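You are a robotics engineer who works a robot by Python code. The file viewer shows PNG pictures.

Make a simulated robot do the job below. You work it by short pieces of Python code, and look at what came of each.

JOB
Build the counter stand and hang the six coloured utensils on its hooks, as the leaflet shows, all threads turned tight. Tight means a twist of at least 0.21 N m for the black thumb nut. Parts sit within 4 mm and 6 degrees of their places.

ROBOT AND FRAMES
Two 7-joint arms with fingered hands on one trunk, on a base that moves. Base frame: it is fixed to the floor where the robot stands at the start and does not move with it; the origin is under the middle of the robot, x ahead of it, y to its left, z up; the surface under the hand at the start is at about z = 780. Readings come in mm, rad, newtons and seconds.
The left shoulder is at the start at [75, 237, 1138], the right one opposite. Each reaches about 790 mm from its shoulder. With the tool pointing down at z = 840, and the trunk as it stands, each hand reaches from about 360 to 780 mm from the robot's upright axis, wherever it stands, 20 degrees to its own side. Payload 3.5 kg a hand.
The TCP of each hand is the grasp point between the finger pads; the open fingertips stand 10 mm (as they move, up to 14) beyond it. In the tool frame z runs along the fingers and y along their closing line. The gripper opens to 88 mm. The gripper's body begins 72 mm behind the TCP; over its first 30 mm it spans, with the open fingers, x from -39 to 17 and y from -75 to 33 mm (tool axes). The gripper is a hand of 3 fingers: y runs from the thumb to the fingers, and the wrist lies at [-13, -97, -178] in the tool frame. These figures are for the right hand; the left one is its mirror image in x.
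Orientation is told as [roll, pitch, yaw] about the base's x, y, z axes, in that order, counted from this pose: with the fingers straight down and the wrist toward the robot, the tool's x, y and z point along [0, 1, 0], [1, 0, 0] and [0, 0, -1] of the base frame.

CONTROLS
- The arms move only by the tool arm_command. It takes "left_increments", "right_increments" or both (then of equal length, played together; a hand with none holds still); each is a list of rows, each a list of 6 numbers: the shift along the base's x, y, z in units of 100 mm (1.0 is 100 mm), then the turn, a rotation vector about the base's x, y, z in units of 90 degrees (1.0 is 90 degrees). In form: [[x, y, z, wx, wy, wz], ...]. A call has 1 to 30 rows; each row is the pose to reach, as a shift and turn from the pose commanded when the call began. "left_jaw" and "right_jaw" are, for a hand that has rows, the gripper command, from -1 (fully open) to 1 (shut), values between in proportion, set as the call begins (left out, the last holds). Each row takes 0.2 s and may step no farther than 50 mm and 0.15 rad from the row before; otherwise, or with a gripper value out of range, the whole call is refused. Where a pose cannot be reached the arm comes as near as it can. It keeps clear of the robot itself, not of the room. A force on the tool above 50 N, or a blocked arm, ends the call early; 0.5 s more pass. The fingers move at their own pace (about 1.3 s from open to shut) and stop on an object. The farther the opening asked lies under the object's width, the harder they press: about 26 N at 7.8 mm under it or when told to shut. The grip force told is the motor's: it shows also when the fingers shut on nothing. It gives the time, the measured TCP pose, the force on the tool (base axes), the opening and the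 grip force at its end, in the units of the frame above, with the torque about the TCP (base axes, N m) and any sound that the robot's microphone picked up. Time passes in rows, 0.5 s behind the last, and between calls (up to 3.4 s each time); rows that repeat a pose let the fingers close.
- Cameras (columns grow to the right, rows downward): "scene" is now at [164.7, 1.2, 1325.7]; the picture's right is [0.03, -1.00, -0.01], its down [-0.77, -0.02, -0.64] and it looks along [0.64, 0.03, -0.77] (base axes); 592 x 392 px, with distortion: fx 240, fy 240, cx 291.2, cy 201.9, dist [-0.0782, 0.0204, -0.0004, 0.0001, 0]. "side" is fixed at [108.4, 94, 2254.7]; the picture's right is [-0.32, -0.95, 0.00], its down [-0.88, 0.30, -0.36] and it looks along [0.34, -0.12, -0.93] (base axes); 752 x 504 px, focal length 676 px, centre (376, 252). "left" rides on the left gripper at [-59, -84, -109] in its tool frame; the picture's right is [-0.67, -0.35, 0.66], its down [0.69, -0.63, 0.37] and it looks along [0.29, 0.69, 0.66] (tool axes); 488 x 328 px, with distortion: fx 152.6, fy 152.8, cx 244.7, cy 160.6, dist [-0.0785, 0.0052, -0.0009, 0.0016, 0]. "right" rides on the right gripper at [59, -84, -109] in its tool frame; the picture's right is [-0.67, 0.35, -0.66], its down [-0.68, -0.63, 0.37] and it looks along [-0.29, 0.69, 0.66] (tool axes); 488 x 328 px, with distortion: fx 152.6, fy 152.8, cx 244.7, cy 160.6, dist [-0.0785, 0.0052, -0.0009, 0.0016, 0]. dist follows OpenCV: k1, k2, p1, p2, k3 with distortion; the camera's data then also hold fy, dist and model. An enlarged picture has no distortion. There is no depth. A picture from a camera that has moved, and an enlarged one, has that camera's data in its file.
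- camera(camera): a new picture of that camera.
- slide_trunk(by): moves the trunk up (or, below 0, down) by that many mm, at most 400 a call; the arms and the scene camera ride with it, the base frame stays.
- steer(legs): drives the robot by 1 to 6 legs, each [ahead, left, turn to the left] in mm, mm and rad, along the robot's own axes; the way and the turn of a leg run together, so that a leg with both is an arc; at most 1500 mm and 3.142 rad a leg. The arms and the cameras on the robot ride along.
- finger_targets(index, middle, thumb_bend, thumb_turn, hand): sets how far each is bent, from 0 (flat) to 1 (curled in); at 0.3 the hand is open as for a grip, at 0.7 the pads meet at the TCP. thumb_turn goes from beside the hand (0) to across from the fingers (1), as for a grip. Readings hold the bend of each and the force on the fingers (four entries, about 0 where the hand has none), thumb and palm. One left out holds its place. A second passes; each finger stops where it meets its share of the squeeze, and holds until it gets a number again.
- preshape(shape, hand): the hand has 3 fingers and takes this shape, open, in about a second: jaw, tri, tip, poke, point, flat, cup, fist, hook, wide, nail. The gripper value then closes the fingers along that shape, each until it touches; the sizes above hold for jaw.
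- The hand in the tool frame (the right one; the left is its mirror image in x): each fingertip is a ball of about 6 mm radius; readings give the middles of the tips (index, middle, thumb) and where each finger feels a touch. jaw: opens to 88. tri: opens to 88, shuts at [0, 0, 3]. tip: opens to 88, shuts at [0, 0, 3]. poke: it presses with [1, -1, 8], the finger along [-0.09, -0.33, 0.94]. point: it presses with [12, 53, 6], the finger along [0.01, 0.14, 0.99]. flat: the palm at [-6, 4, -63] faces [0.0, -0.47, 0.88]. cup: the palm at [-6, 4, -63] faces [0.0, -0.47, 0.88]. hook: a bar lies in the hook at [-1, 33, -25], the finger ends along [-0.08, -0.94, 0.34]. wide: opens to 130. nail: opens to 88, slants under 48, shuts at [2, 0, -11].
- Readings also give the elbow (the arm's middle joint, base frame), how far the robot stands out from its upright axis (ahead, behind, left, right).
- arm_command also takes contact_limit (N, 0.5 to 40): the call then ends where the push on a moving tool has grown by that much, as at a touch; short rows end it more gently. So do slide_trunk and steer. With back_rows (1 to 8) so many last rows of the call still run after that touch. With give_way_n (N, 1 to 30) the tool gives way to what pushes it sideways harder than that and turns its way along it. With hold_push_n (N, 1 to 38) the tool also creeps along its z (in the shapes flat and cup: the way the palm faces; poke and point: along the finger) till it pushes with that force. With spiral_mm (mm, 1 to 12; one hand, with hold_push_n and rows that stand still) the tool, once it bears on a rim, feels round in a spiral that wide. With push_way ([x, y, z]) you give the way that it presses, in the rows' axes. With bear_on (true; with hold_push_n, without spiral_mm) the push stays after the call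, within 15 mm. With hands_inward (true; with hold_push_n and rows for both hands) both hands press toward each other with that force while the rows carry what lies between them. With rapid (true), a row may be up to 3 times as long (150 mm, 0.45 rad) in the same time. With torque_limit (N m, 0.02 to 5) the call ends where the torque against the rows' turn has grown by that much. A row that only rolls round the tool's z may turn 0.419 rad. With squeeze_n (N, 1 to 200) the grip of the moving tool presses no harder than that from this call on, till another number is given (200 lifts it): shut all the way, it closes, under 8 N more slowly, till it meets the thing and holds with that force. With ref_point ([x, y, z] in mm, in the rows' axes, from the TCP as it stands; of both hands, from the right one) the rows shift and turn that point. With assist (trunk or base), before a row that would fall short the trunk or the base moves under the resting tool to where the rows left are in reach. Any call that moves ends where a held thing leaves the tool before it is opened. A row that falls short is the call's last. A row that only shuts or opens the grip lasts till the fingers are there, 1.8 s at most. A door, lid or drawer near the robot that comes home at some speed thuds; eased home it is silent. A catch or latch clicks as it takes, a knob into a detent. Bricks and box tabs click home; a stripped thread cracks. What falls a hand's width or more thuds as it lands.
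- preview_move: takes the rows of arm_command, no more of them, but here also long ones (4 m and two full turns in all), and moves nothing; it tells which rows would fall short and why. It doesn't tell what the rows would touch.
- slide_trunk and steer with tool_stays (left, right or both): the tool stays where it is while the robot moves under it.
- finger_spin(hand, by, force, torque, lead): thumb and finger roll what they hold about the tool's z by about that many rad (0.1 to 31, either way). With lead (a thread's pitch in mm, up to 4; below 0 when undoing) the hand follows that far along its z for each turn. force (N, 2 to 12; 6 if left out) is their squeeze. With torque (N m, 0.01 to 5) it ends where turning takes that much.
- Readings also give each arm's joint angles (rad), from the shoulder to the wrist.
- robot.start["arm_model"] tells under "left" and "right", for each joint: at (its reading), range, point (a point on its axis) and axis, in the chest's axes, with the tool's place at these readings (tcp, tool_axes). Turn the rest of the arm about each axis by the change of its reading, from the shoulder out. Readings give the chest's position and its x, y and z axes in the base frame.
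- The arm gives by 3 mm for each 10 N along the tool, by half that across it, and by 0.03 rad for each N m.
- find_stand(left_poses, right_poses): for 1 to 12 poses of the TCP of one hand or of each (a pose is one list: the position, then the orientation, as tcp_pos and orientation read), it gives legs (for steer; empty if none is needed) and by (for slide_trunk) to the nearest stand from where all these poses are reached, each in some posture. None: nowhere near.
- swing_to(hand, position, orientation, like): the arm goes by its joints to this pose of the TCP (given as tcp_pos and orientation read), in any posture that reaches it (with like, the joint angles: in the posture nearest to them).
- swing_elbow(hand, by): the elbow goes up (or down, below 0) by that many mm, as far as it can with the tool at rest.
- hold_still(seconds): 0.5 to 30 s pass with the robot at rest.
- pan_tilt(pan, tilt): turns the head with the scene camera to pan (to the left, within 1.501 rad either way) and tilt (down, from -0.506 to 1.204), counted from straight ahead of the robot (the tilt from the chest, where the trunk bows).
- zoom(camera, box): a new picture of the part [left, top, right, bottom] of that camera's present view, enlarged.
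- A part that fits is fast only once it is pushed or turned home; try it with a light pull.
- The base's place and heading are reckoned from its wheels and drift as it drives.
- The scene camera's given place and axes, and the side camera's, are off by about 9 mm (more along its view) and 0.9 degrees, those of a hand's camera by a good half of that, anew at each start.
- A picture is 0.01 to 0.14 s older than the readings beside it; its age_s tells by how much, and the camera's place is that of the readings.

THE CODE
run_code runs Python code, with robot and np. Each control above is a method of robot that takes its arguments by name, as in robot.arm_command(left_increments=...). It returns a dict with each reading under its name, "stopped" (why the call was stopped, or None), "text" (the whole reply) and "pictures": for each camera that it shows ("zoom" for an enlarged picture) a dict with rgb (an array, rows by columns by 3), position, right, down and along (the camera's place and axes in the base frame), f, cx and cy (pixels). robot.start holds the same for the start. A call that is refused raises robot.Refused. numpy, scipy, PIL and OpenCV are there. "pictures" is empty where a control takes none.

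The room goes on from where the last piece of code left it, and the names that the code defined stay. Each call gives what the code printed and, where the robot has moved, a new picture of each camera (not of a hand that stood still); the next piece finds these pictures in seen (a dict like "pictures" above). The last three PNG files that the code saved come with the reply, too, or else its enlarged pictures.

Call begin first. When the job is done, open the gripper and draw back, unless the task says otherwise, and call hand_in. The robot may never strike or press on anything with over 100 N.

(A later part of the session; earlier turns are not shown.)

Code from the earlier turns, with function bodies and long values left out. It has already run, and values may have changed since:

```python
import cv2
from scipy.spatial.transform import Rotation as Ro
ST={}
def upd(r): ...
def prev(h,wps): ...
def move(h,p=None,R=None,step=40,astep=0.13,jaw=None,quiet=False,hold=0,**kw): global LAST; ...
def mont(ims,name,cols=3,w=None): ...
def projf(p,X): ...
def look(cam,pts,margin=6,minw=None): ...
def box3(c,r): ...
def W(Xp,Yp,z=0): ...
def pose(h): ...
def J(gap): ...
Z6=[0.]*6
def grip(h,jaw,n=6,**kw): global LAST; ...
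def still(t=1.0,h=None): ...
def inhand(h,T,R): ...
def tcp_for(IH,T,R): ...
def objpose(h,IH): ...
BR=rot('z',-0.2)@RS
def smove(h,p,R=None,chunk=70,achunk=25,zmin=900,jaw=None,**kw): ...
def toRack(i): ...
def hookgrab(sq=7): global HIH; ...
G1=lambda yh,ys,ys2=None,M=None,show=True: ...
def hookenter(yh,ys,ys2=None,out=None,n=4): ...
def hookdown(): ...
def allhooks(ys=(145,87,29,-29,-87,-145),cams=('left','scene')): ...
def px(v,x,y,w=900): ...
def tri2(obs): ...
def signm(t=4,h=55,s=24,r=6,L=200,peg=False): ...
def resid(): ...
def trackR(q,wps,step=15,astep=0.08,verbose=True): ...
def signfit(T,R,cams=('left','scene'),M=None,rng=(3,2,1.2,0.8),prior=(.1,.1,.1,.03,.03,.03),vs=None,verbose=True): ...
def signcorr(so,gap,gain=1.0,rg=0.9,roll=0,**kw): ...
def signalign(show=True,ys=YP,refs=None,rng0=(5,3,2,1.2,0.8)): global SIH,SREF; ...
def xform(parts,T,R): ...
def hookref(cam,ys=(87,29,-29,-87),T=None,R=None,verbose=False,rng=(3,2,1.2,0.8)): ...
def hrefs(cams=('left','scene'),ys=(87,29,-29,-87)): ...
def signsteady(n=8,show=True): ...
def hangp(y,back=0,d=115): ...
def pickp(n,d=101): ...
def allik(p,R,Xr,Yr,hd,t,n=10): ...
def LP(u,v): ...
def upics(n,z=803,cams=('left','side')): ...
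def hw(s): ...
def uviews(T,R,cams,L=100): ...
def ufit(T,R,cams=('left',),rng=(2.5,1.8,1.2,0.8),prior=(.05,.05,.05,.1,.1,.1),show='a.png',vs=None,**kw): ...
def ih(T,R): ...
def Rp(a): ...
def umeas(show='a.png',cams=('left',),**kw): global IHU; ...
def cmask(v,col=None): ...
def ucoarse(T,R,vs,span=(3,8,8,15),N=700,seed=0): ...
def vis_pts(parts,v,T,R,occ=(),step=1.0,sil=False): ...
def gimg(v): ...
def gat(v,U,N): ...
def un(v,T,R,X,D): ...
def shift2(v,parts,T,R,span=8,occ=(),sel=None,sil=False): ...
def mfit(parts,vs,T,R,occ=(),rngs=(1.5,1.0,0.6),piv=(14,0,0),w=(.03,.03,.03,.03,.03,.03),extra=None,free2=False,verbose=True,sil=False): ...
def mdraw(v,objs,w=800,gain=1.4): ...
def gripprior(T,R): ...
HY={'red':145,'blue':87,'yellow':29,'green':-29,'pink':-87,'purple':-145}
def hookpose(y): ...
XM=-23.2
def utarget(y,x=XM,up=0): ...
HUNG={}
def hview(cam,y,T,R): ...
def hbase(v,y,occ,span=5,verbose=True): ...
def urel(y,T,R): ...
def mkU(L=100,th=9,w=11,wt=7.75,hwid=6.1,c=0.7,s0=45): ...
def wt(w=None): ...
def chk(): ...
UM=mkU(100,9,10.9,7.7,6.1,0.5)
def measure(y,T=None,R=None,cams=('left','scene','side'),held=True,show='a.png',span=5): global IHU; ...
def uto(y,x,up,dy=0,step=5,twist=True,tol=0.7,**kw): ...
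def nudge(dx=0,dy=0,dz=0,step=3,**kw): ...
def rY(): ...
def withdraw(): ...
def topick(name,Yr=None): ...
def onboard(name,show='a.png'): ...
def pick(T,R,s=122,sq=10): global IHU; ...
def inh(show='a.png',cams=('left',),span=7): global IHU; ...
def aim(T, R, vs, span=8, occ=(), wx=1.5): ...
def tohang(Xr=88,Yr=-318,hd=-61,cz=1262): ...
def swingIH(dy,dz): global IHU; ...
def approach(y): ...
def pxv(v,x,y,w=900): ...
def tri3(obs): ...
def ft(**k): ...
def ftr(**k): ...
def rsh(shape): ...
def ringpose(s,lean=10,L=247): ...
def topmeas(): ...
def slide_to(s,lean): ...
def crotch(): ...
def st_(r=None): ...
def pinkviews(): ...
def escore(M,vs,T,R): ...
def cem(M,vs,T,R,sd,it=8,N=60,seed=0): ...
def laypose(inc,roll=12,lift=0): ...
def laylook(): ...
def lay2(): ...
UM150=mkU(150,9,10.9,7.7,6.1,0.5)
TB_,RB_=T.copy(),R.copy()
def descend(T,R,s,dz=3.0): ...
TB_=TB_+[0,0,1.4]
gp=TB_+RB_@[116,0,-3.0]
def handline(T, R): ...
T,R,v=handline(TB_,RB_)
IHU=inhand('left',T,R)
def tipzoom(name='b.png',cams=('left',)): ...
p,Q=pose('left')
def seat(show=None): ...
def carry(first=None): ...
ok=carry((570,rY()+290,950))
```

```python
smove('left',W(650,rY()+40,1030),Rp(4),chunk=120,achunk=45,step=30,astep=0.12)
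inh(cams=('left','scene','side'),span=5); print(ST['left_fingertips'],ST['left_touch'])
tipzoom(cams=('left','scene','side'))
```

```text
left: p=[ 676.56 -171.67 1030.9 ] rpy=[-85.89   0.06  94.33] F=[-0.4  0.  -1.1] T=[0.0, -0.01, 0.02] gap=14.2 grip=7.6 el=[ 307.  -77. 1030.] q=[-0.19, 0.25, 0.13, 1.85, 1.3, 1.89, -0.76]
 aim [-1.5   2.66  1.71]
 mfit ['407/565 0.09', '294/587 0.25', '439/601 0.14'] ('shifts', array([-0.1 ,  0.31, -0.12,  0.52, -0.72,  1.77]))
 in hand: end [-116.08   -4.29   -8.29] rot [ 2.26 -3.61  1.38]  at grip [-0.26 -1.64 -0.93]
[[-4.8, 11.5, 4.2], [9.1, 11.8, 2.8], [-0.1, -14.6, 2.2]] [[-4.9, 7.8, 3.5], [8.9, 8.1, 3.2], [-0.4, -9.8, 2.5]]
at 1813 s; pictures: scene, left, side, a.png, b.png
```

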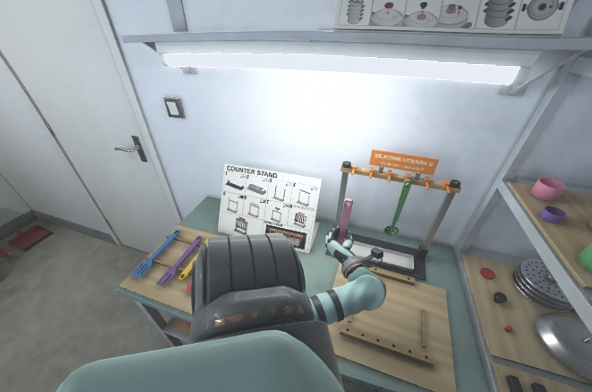

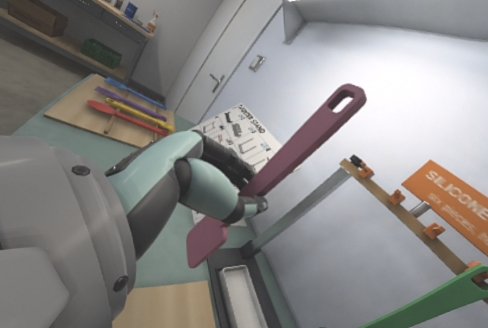

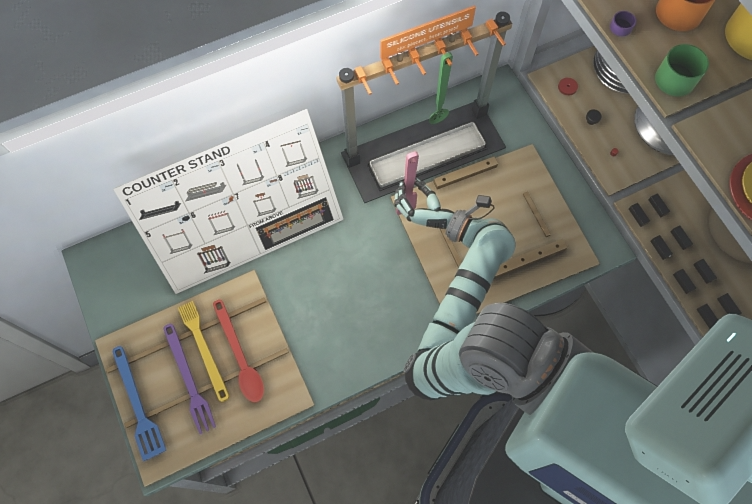

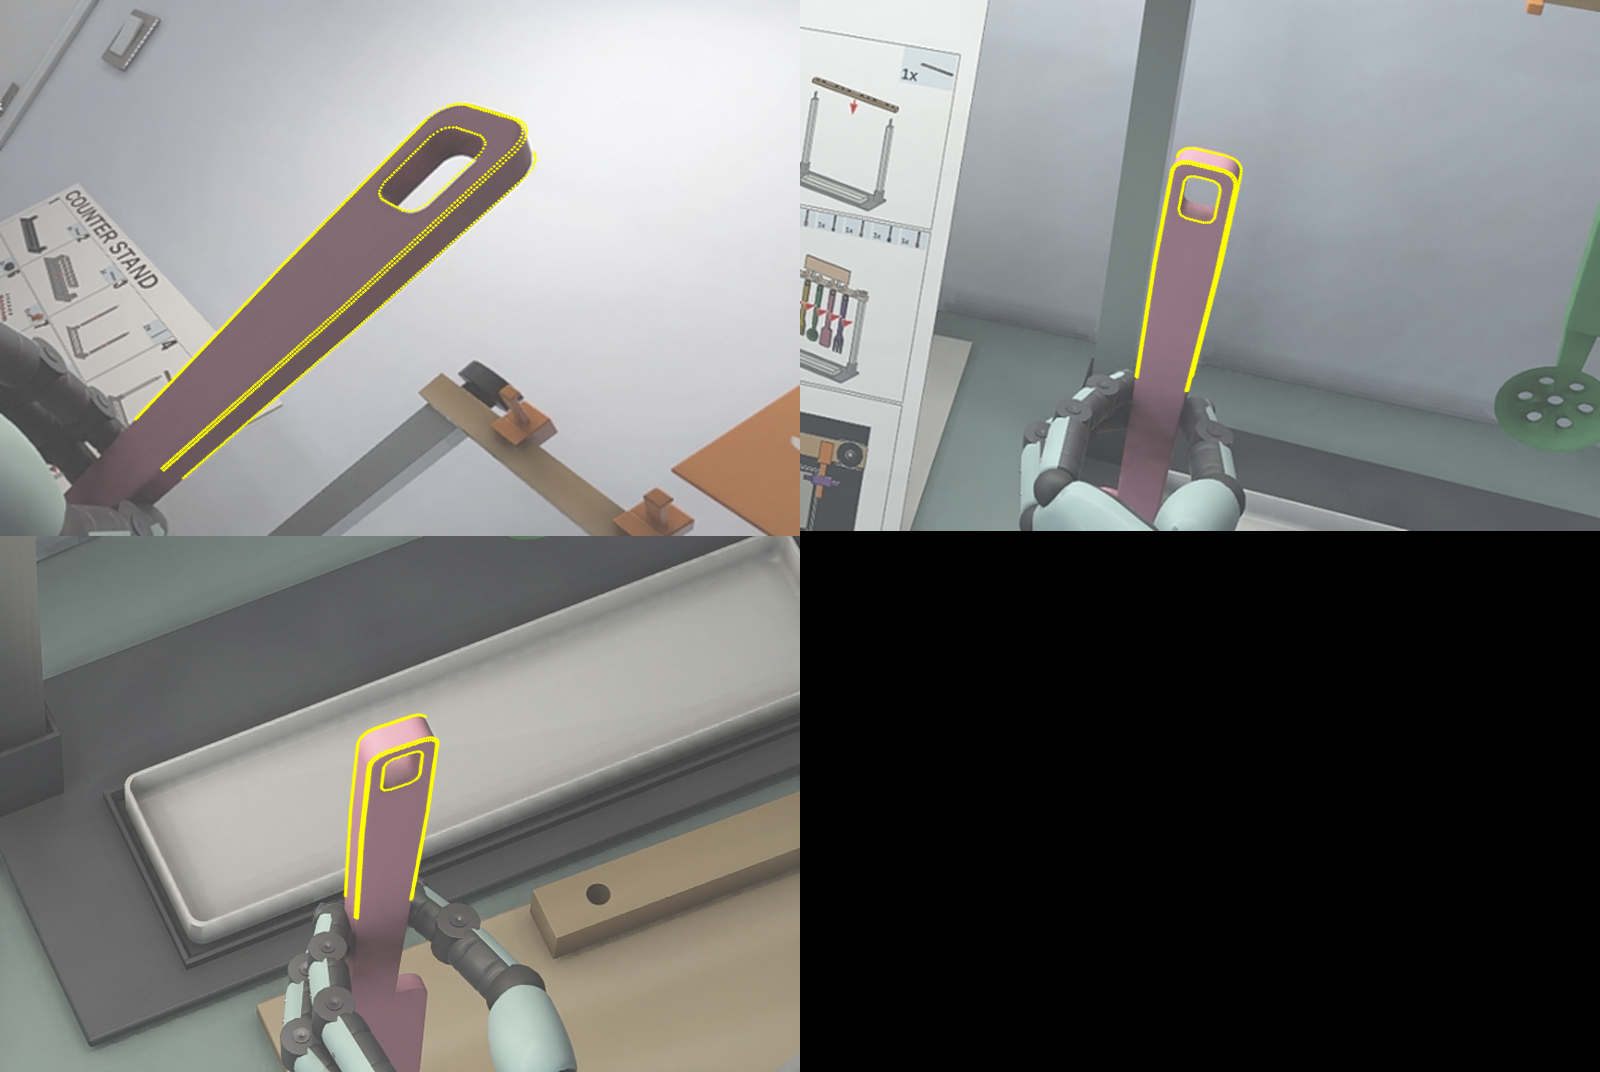

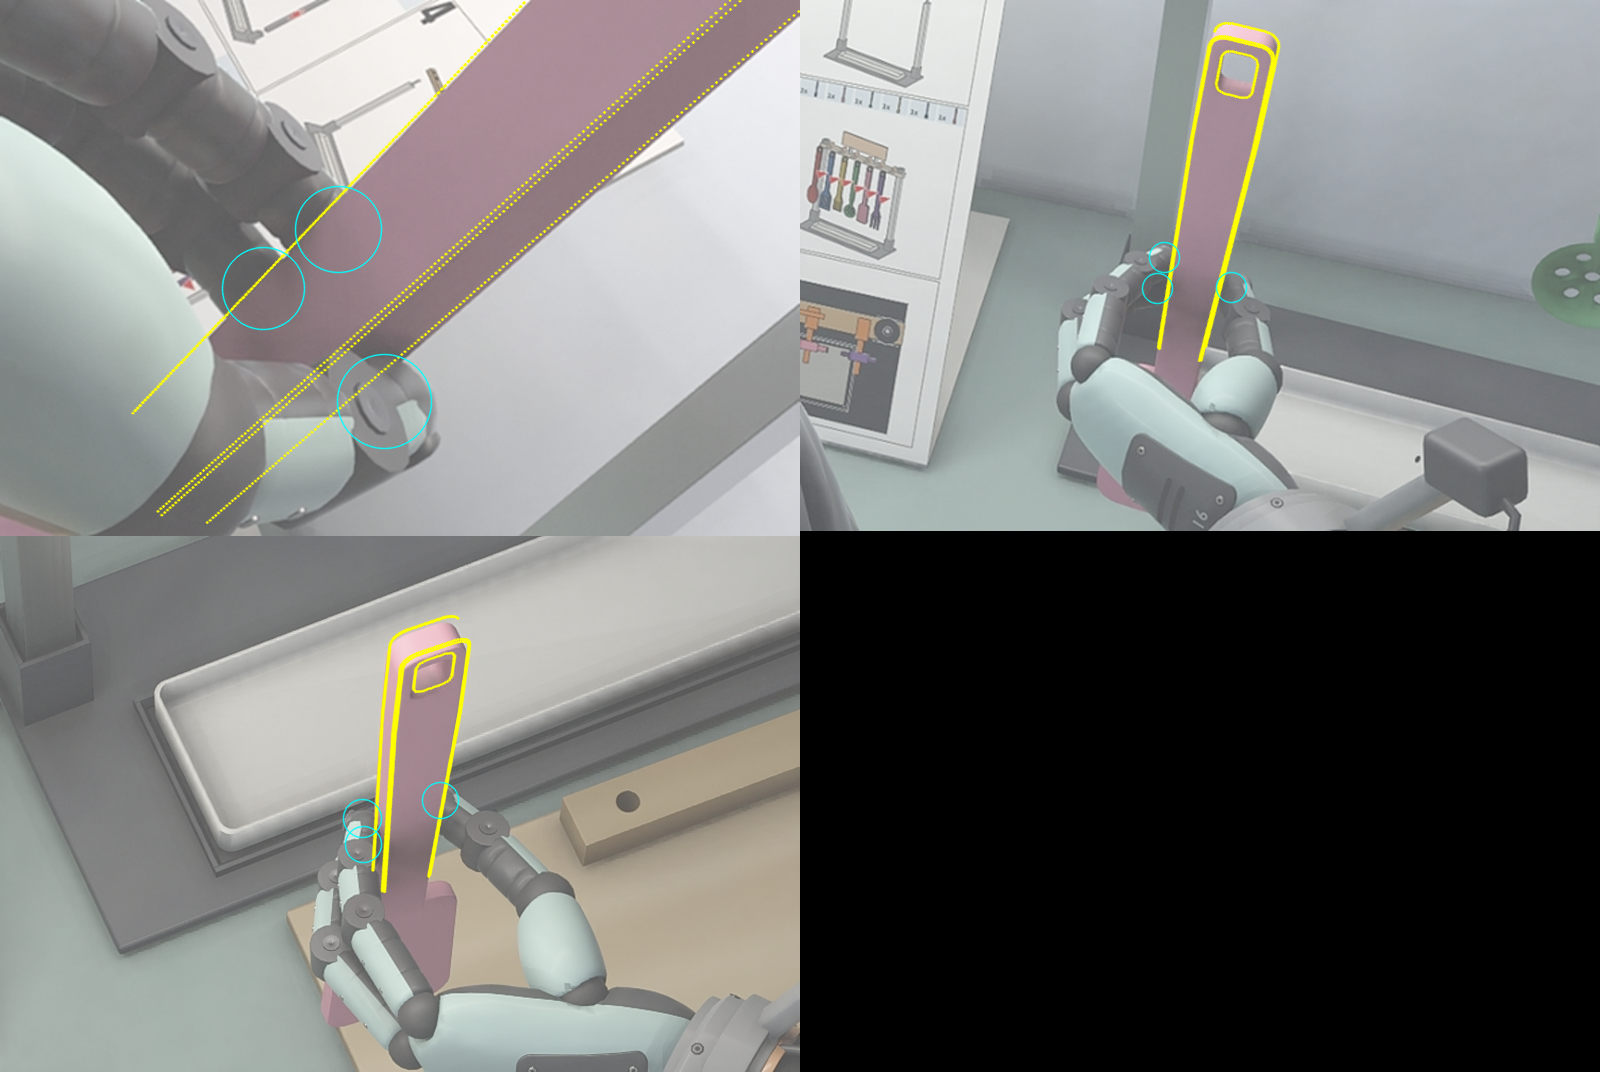

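```python
def cpos(show=None):
    # handle's offset across the hand camera's line of sight, at the grip and at the hole
    global IHU
    T,R=objpose('left',IHU); v=uviews(T,R,('left',),125)[0]
    p,Q=pose('left'); s=-(IHU[1].T@IHU[0])[0]; G=T+R@[s,0,0]
    Tn,Rn=mfit(UM,[v],T,R,rngs=(2.5,1.6,1.0,0.7),w=(.03,.03,.03,.5,.1,.1),verbose=False)
    t,r=inhand('left',Tn,Rn); g=t+r@[-t[0],0,0]; f=lambda a:(-0.79*(a[1]+84)+0.61*(a[2]+109))*138/np.hypot(a[1]+84,a[2]+109)
    tc=np.array(ST['left_touch'],float) if ST['left_touch'] and all(x is not None for x in ST['left_touch']) else None
    print(' c grip %.2f  c end %.2f  x %.1f'%(f(g),f(t),t[0]),' mid y %.1f'%((tc[:2,1].mean()+tc[2,1])/2) if tc is not None else '','ff',ST['left_finger forces'][:2],'gap',ST['left_finger_gap'])
    return f(g),f(t)
for k in range(3):
    cpos(); upd(robot.hold_still(seconds=1.0))
cpos()
```

```text
c grip 1.04  c end -1.55  x -114.9  mid y -0.9 ff [4.7, 2.2] gap 14.2
 c grip 1.06  c end -3.62  x -115.1  mid y -0.6 ff [4.8, 2.2] gap 14.2
 c grip 1.02  c end -3.69  x -115.0  mid y -0.6 ff [4.6, 2.1] gap 14.2
 c grip 0.99  c end -3.71  x -114.9  mid y -0.9 ff [4.8, 2.3] gap 14.2
at 1816 s; pictures: scene, side, 4700_zoom.png, 4703_zoom.png, 4706_zoom.png
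```

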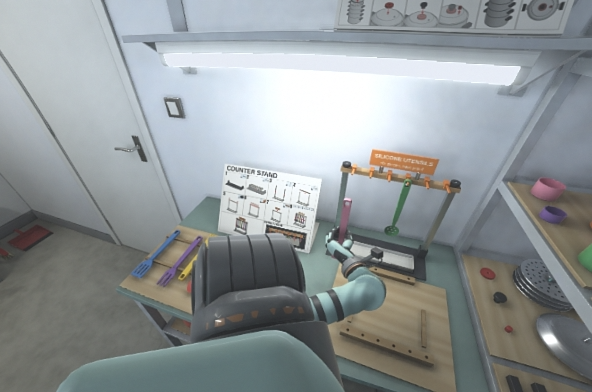

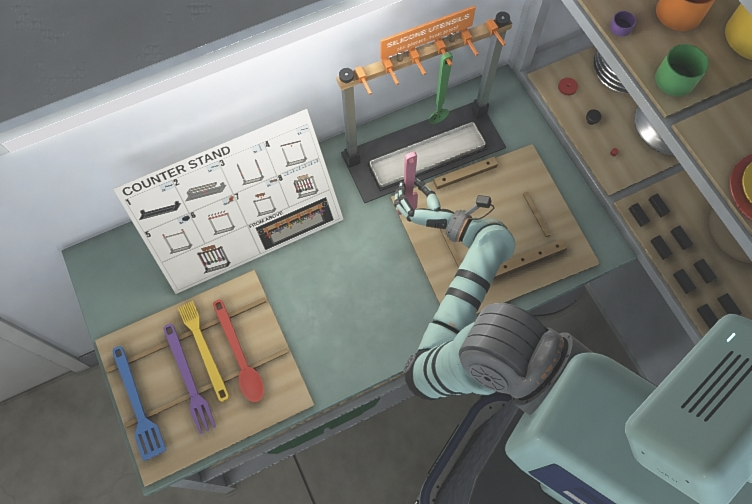

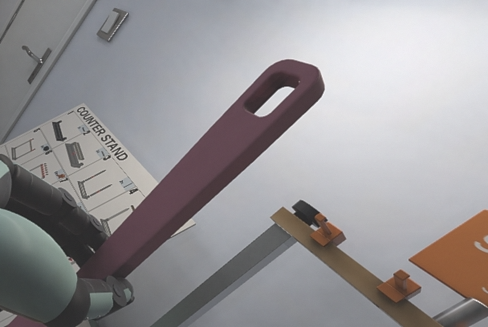

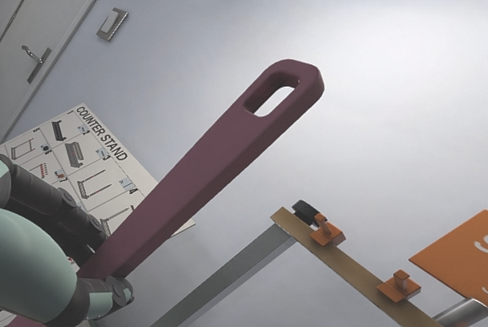

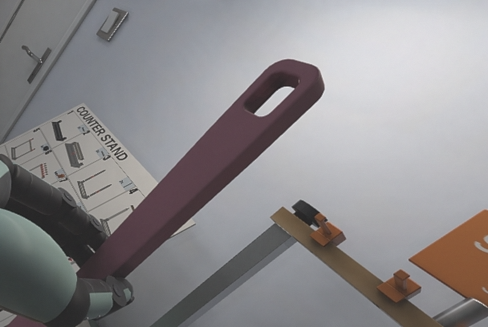

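```python
swingIH(1.6,-1.2)
tohang(); cg,ce=cpos()
inh(show=None,cams=('left','scene','side'),span=5)
def approach(y):
    Tt,Rt=utarget(y,-42.35-40,8); tp,tQ=tcp_for(IHU,Tt,Rt); fp,_=tcp_for(IHU,*utarget(y,XM+6,8))
    mid=tp-BR[:,0]*30
    txt=prev('left',[(mid,tQ),(tp,tQ),(fp,tQ)]); print(txt.split('\n')[0])
    if not txt.startswith('every row is in reach'): print(txt); return False
    r=smove('left',mid,tQ,chunk=150,step=22,astep=0.08)
    if r['stopped']: return False
    cpos()
    r=move('left',tp,tQ,step=10,quiet=True); cpos(); return not r['stopped']
if cg>-0.7 and approach(-87):
    inh(show=None,cams=('left','scene','side'),span=5)
    T,R,vs=measure(-87)
```

```text
robot [ 122.6  -302.48  -54.7 ] None [325.0, 260.0, 581.0, 465.0]
 table frame [  87.57 -314.41] -61.198482787788286
register n 74 WT [ 5.   -5.22 -8.98] nuis [ 0.    0.03  0.16 -0.53 -0.37  0.54] res 0.03
left: p=[ 739.21 -207.42  975.6 ] rpy=[-85.94   0.06  93.22] F=[-0.2 -0.2 -1.1] T=[0.02, -0.01, 0.01] gap=14.2 grip=8.1 el=[ 329. -155.  957.] q=[-0.13, 0.02, 0.34, 1.89, 1.29, 1.57, -0.69]
 c grip 0.29  c end -4.36  x -116.0  mid y -1.3 ff [4.7, 2.4] gap 14.2
 aim [-0.75  1.02  0.46]
 mfit ['419/565 0.09', '353/585 0.19', '430/601 0.13'] ('shifts', array([-0.09, -0.83, -0.38,  0.16, -0.29,  0.64]))
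 in hand: end [-116.33   -2.17   -8.56] rot [ 3.26 -4.36  0.8 ]  at grip [-0.35 -0.8   0.33]
every row is in reach
left: p=[ 784.53 -384.34 1022.1 ] rpy=[-85.71   0.57  97.06] F=[-0.3 -0.4 -0.4] T=[-0.01, 0.04, 0.01] gap=13.1 grip=8.1 el=[ 454. -268.  994.] q=[0.39, 0.2, 0.07, 1.42, 1.02, 2.19, -1.0]
 c grip 0.27  c end -4.55  x -116.1  mid y -1.1 ff [4.1, 2.6] gap 13.1
 c grip 4.68  c end -3.45  x -118.2  mid y -1.1 ff [4.2, 2.7] gap 13.0
 aim [ 3.   -1.67  4.15]
 mfit ['235/470 0.19', '366/585 0.23', '415/600 0.15'] ('shifts', array([-0.6 ,  2.29,  1.33, -0.65,  1.01,  0.09]))
 in hand: end [-115.28   -2.3    -4.78] rot [ 3.33 -3.14  0.56]  at grip [-0.18 -1.35  1.56]
 hook seen at left [ 0.38 -1.5   1.87] score 2.79 n 289
 hook seen at scene [0.53 0.29 0.88] score 3.21 n 301
 hook seen at side [0.28 0.35 0.02] score 3.02 n 284
 mfit ['287/470 0.19', '366/585 0.22', '426/600 0.15'] ('shifts', array([0.01, 0.37, 0.82, 0.58, 0.78, 0.12]))
 in hand: end [-115.98   -2.43   -5.63] rot [ 3.45 -3.07  0.58]  at grip [-0.17 -1.44  0.61]
 HOLE vs hook: x -81.3 (mid-arm -58.1) y +4.0  top gap 8.2 | twist +0.2 tilt +1.5 lean -0.4
at 1824 s; pictures: scene, right, left, side, a.png
```

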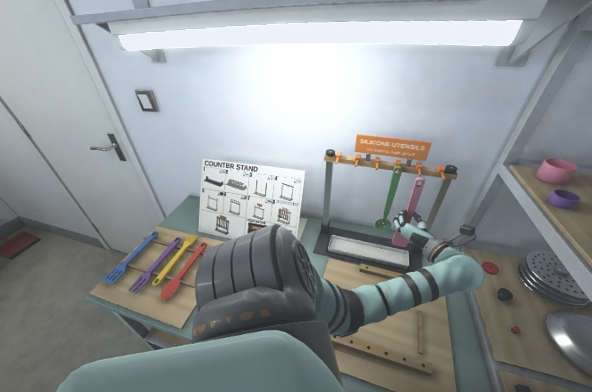

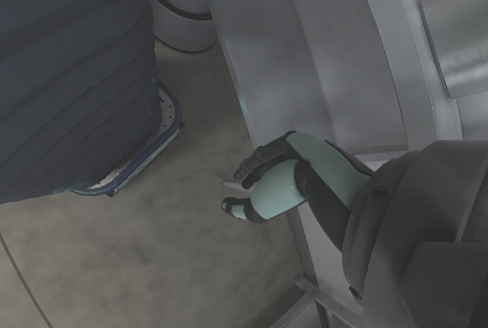

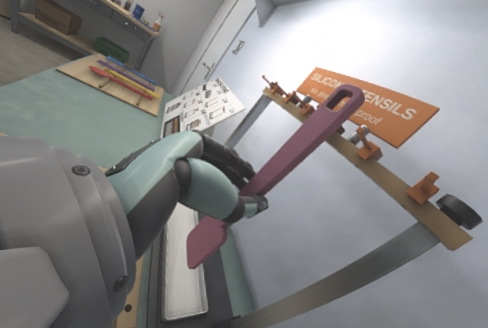

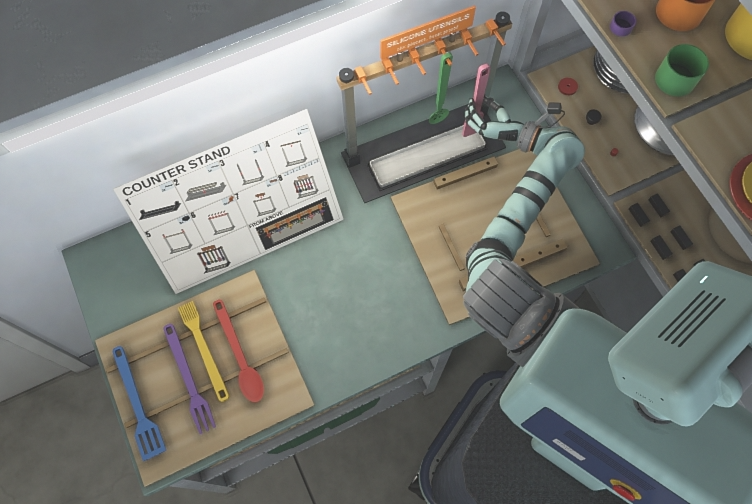

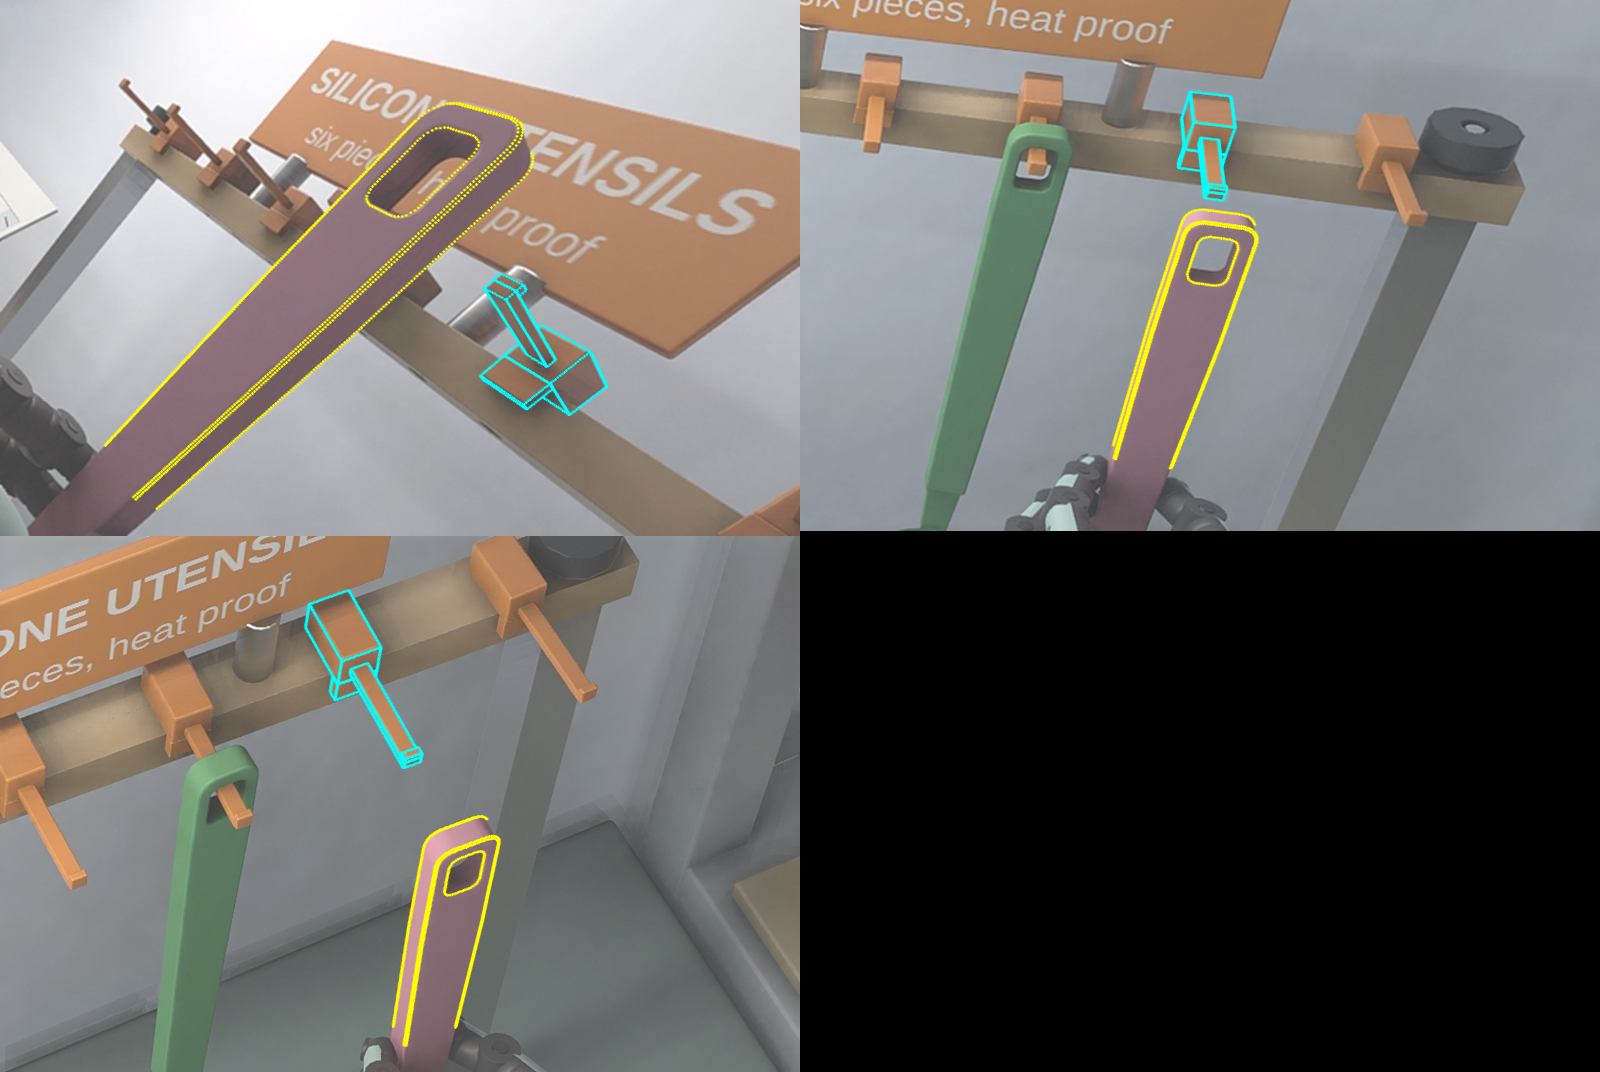

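```python
def hrel(y,T,R):
    Th,Rh=hookpose(y); t=Rh.T@(T+R@[14,0,0]-Th); return np.array([t[0],t[1],t[2]+9-5.6])
def qmeasure(y,show='a.png'):
    import io,contextlib
    pr=hrel(y,*objpose('left',IHU)); buf=io.StringIO()
    with contextlib.redirect_stdout(buf): T,R,vs=measure(y,show=show)
    L=buf.getvalue().split('\n'); m=hrel(y,T,R); sh=max(np.linalg.norm(v['off']) for v in vs)
    print([l for l in L if 'HOLE' in l][0],'| shift %.1f'%sh,[l for l in L if 'in hand' in l][0].split('at grip')[1])
    return m,(np.abs(m-pr).max()<5 and sh<2.6),T,R
def servo(y,tgt,tol,n=4,step=4):
    global TU,RUm
    for k in range(n+1):
        m,ok,TU,RUm=qmeasure(y)
        if not ok: print(' doubtful fit'); return False
        e=np.array(tgt)-m
        if np.all(np.abs(e)<=tol): return True
        if k==n: return False
        Th,Rh=hookpose(y); e=np.where(np.abs(e)>0.5*np.array(tol),e,0); e[1]*=0.8; d=BR.T@Rh@e
        r=nudge(*d,step=step if np.abs(e).max()>5 else 2)
        if r['stopped']: return False
print(servo(-87,(-51.5,0,8),(2.5,1.3,2.0)))
```

```text
HOLE vs hook: x -81.2 (mid-arm -58.0) y +4.1  top gap 8.3 | twist +0.1 tilt +1.5 lean -0.4 | shift 1.1  [-0.18 -1.36  0.75]
 moved [29.82 -4.81 -0.2 ] F [0.3, 0.1, -0.6] gap 13.0
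 HOLE vs hook: x -53.7 (mid-arm -30.5) y +0.2  top gap 8.8 | twist -0.1 tilt +1.2 lean -0.4 | shift 0.8  [-0.21 -0.58 -1.19]
True
at 1826 s; pictures: scene, left, side, a.png
```

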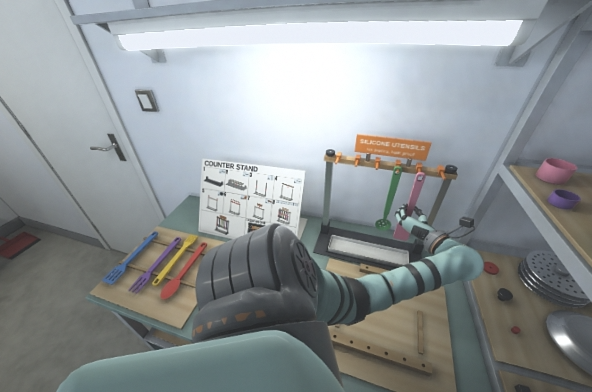

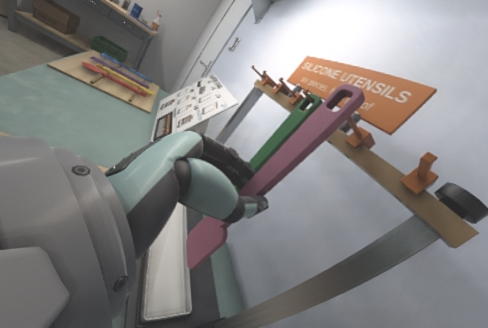

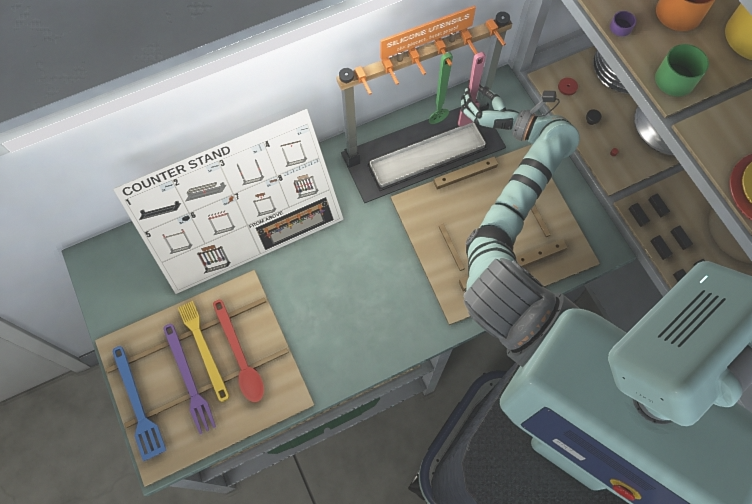

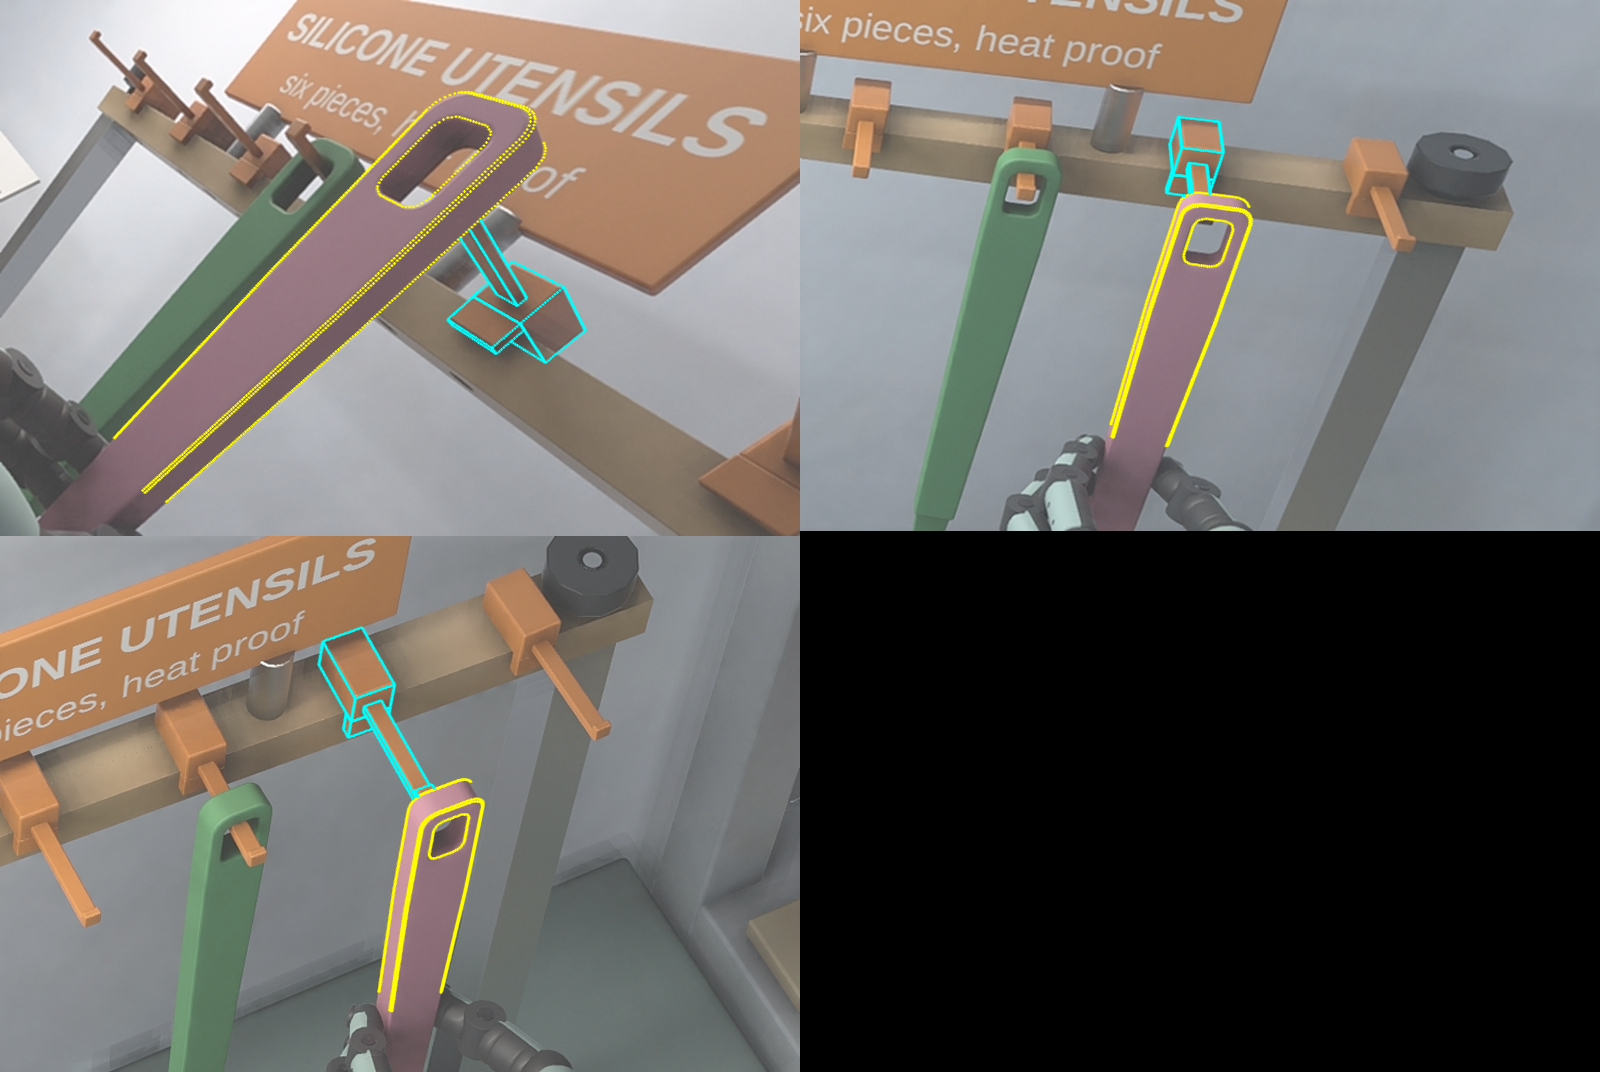

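```python
def thread(y):
    if not servo(y,(-47.5,0,8),(2.5,1.6,2.2),n=3,step=3): return False
    nudge(12,0,0,step=4)
    m,ok,T,R=qmeasure(y)
    if not ok or m[0]<-40: return False
    if not servo(y,(XM-0.5,0,4),(2,1.6,1.8),n=3): return False
    return servo(y,(XM-0.3,0,1.0),(1.3,1.2,0.7),n=5)
print(thread(-87)); still(0.5,'left')
```

```text
HOLE vs hook: x -53.8 (mid-arm -30.6) y +0.2  top gap 8.8 | twist -0.1 tilt +1.3 lean -0.4 | shift 0.7  [-0.21 -0.56 -1.27]
 moved [5.73 0.16 1.3 ] F [0.0, 0.1, -1.2] gap 13.0
 HOLE vs hook: x -46.5 (mid-arm -23.3) y +1.2  top gap 9.7 | twist +0.2 tilt +1.1 lean -0.6 | shift 0.9  [-0.22 -0.2   0.62]
 moved [12.52 -0.16  0.1 ] F [-0.6, 0.7, 0.2] gap 14.2
 HOLE vs hook: x -36.1 (mid-arm -12.9) y +1.2  top gap 8.4 | twist -1.5 tilt +0.4 lean -1.2 | shift 1.0  [-0.32 -1.17 -0.28]
 HOLE vs hook: x -36.3 (mid-arm -13.1) y +1.3  top gap 8.5 | twist -1.4 tilt +0.4 lean -1.2 | shift 1.0  [-0.32 -1.09 -0.47]
 moved [13.33 -1.43 -4.5 ] F [-0.9, -0.4, -0.1] gap 14.2
 HOLE vs hook: x -23.0 (mid-arm +0.2) y +0.7  top gap 3.9 | twist -1.9 tilt +0.6 lean -1.2 | shift 1.2  [-0.29 -0.41 -0.8 ]
 HOLE vs hook: x -23.0 (mid-arm +0.2) y +0.8  top gap 3.9 | twist -1.8 tilt +0.6 lean -1.2 | shift 1.2  [-0.29 -0.27 -0.77]
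 moved [-1.27  0.5  -3.1 ] F [0.1, 0.1, -0.5] gap 14.2
 HOLE vs hook: x -23.4 (mid-arm -0.2) y +0.6  top gap 1.5 | twist -1.8 tilt +0.5 lean -1.2 | shift 0.9  [-0.31 -1.06  0.2 ]
True
left meanF [-0.08, -0.09, -0.55] F [-1.0, -0.3, -0.4] T [-0.02, 0.0, -0.02] ff [5.1, 2.8, 0.0, 0.0, 7.9, 0.0] touch [[-5.2, 7.7, 3.5], [9.4, 8.1, 3.1], [-0.7, -9.3, 2.5]]
at 1831 s; pictures: scene, left, side, a.png
```

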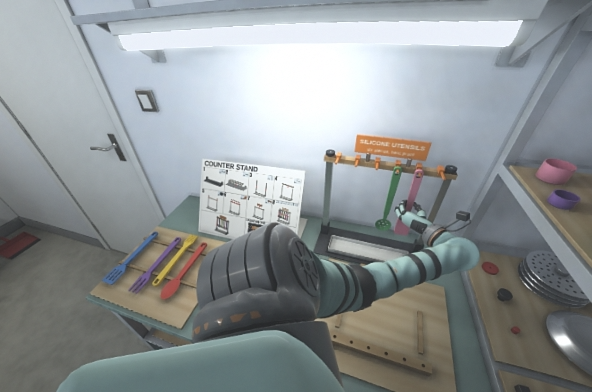

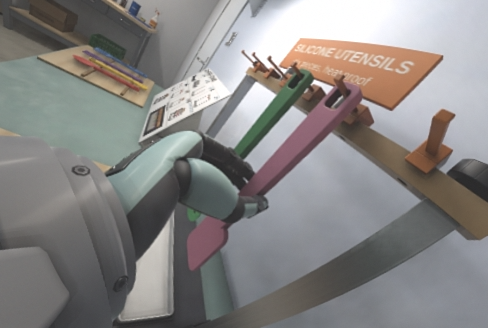

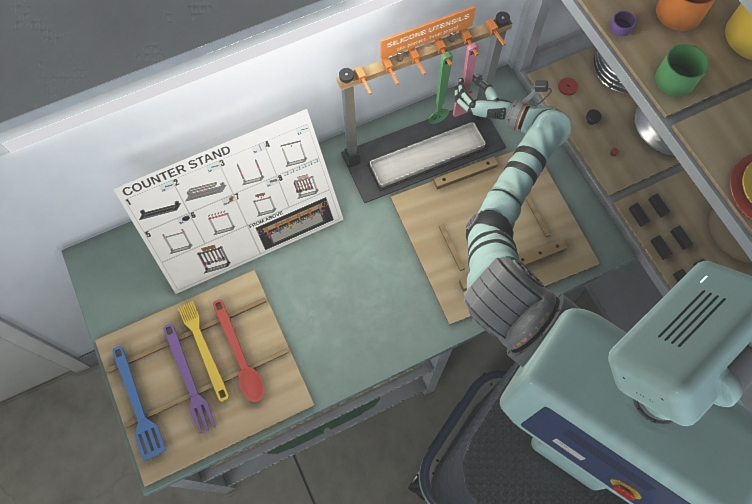

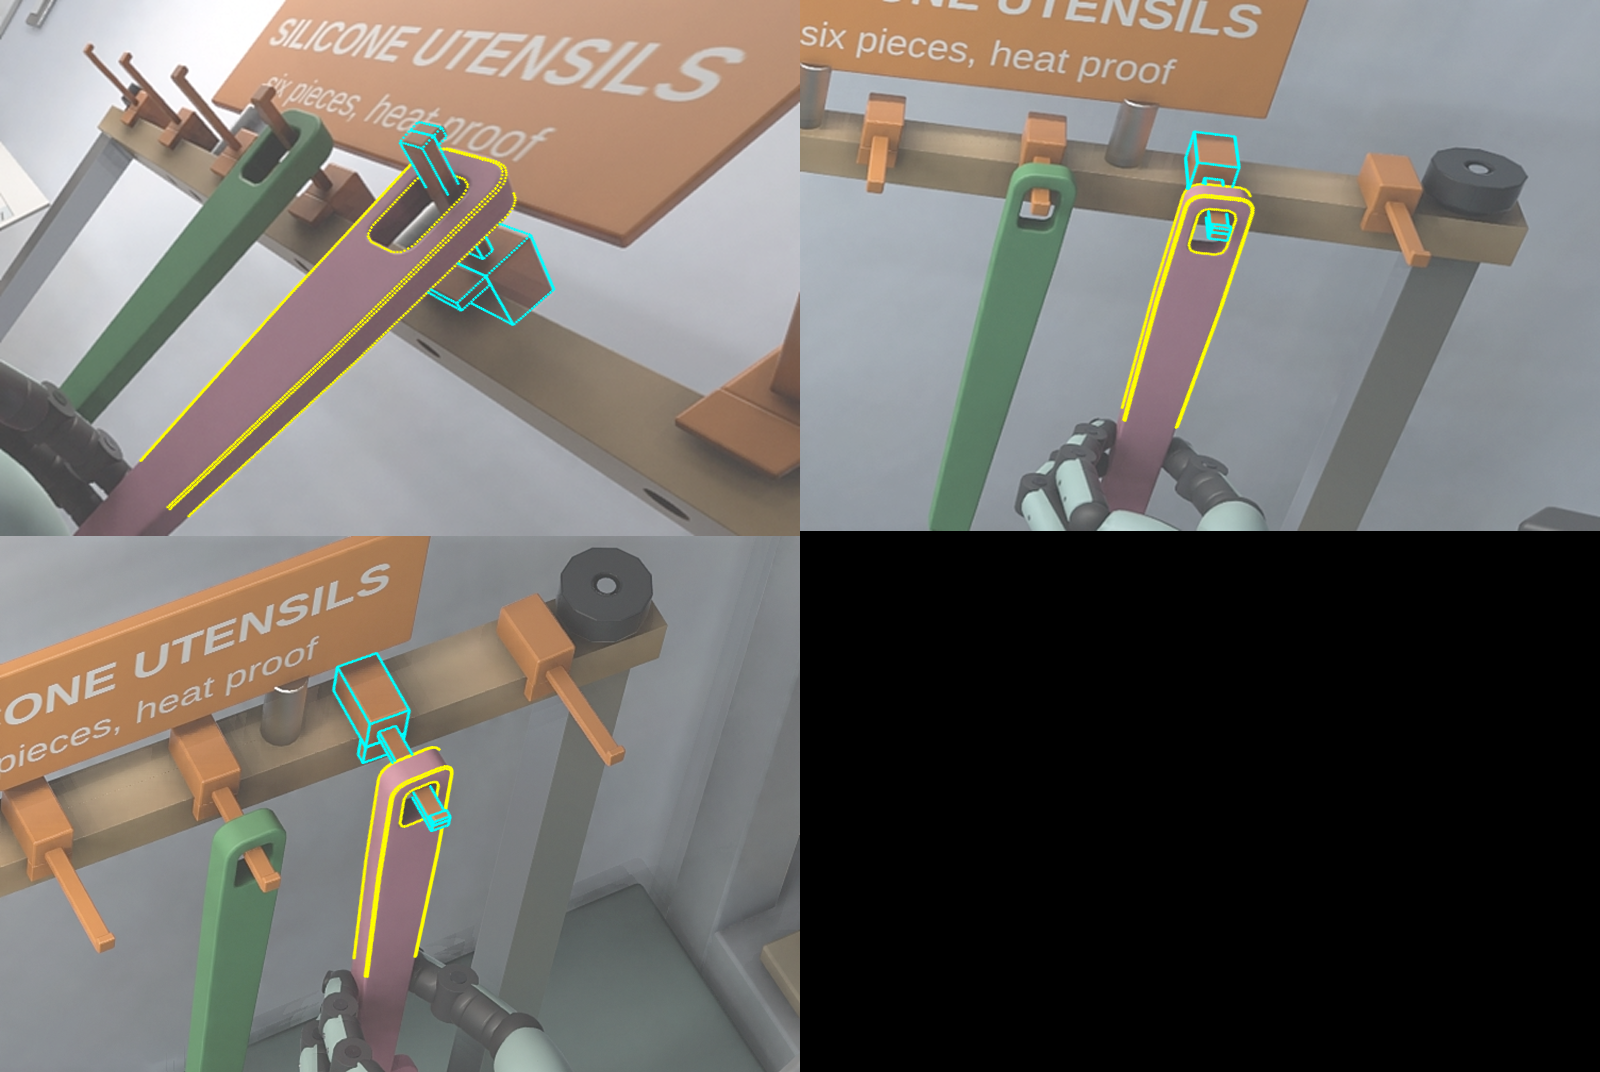

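```python
def release(name):
    y=HY[name]; m,ok,T,R=qmeasure(y,show=None)
    if m[2]>0.9: nudge(0,-0.5*m[1],-(m[2]-0.5),step=1); m,ok,T,R=qmeasure(y,show=None)
    if abs(m[0]-XM)>2.2 or abs(m[1])>1.8 or m[2]>2: print('not in place'); return False
    upd(robot.arm_command(left_increments=[Z6]*3,left_jaw=1,squeeze_n=3))
    upd(robot.arm_command(left_increments=[Z6]*5,left_jaw=J(33)))
    upd(robot.hold_still(seconds=2)); print(ST['left_finger forces'],ST['left_fingertips'])
    T,R,vs=measure(y,T,R,held=False); HUNG[name]=(T.copy(),R.copy()); return True
release('pink')
```

```text
HOLE vs hook: x -23.9 (mid-arm -0.7) y +0.7  top gap 1.6 | twist -1.6 tilt +0.4 lean -1.3 | shift 0.5  [-0.32 -1.13 -0.17]
 moved [ 0.31 -1.13 -1.3 ] F [0.2, 0.5, 0.8] gap 14.2
 HOLE vs hook: x -24.0 (mid-arm -0.8) y +0.4  top gap 1.2 | twist -1.6 tilt -0.1 lean -1.7 | shift 0.7  [-0.41 -1.2   0.31]
[0.1, 0.0, 0.0, 0.0, 0.0, 0.0] [[-5.4, 23.3, 3.4], [8.7, 21.5, 2.9], [-0.8, -22.7, 2.6]]
 hook seen at left [ 0.06 -0.82  1.74] score 2.61 n 142
 hook seen at scene [0.46 0.15 0.81] score 3.18 n 156
 hook seen at side [ 0.17  0.28 -0.02] score 3.06 n 227
 mfit ['277/451 0.19', '331/576 0.24', '360/557 0.16'] ('shifts', array([-0.09,  0.16,  0.81,  0.62,  0.73,  0.13]))
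 HOLE vs hook: x -23.7 (mid-arm -0.5) y +1.0  top gap 1.1 | twist -0.1 tilt -0.0 lean -0.0
at 1837 s; pictures: scene, left, side, a.png
```

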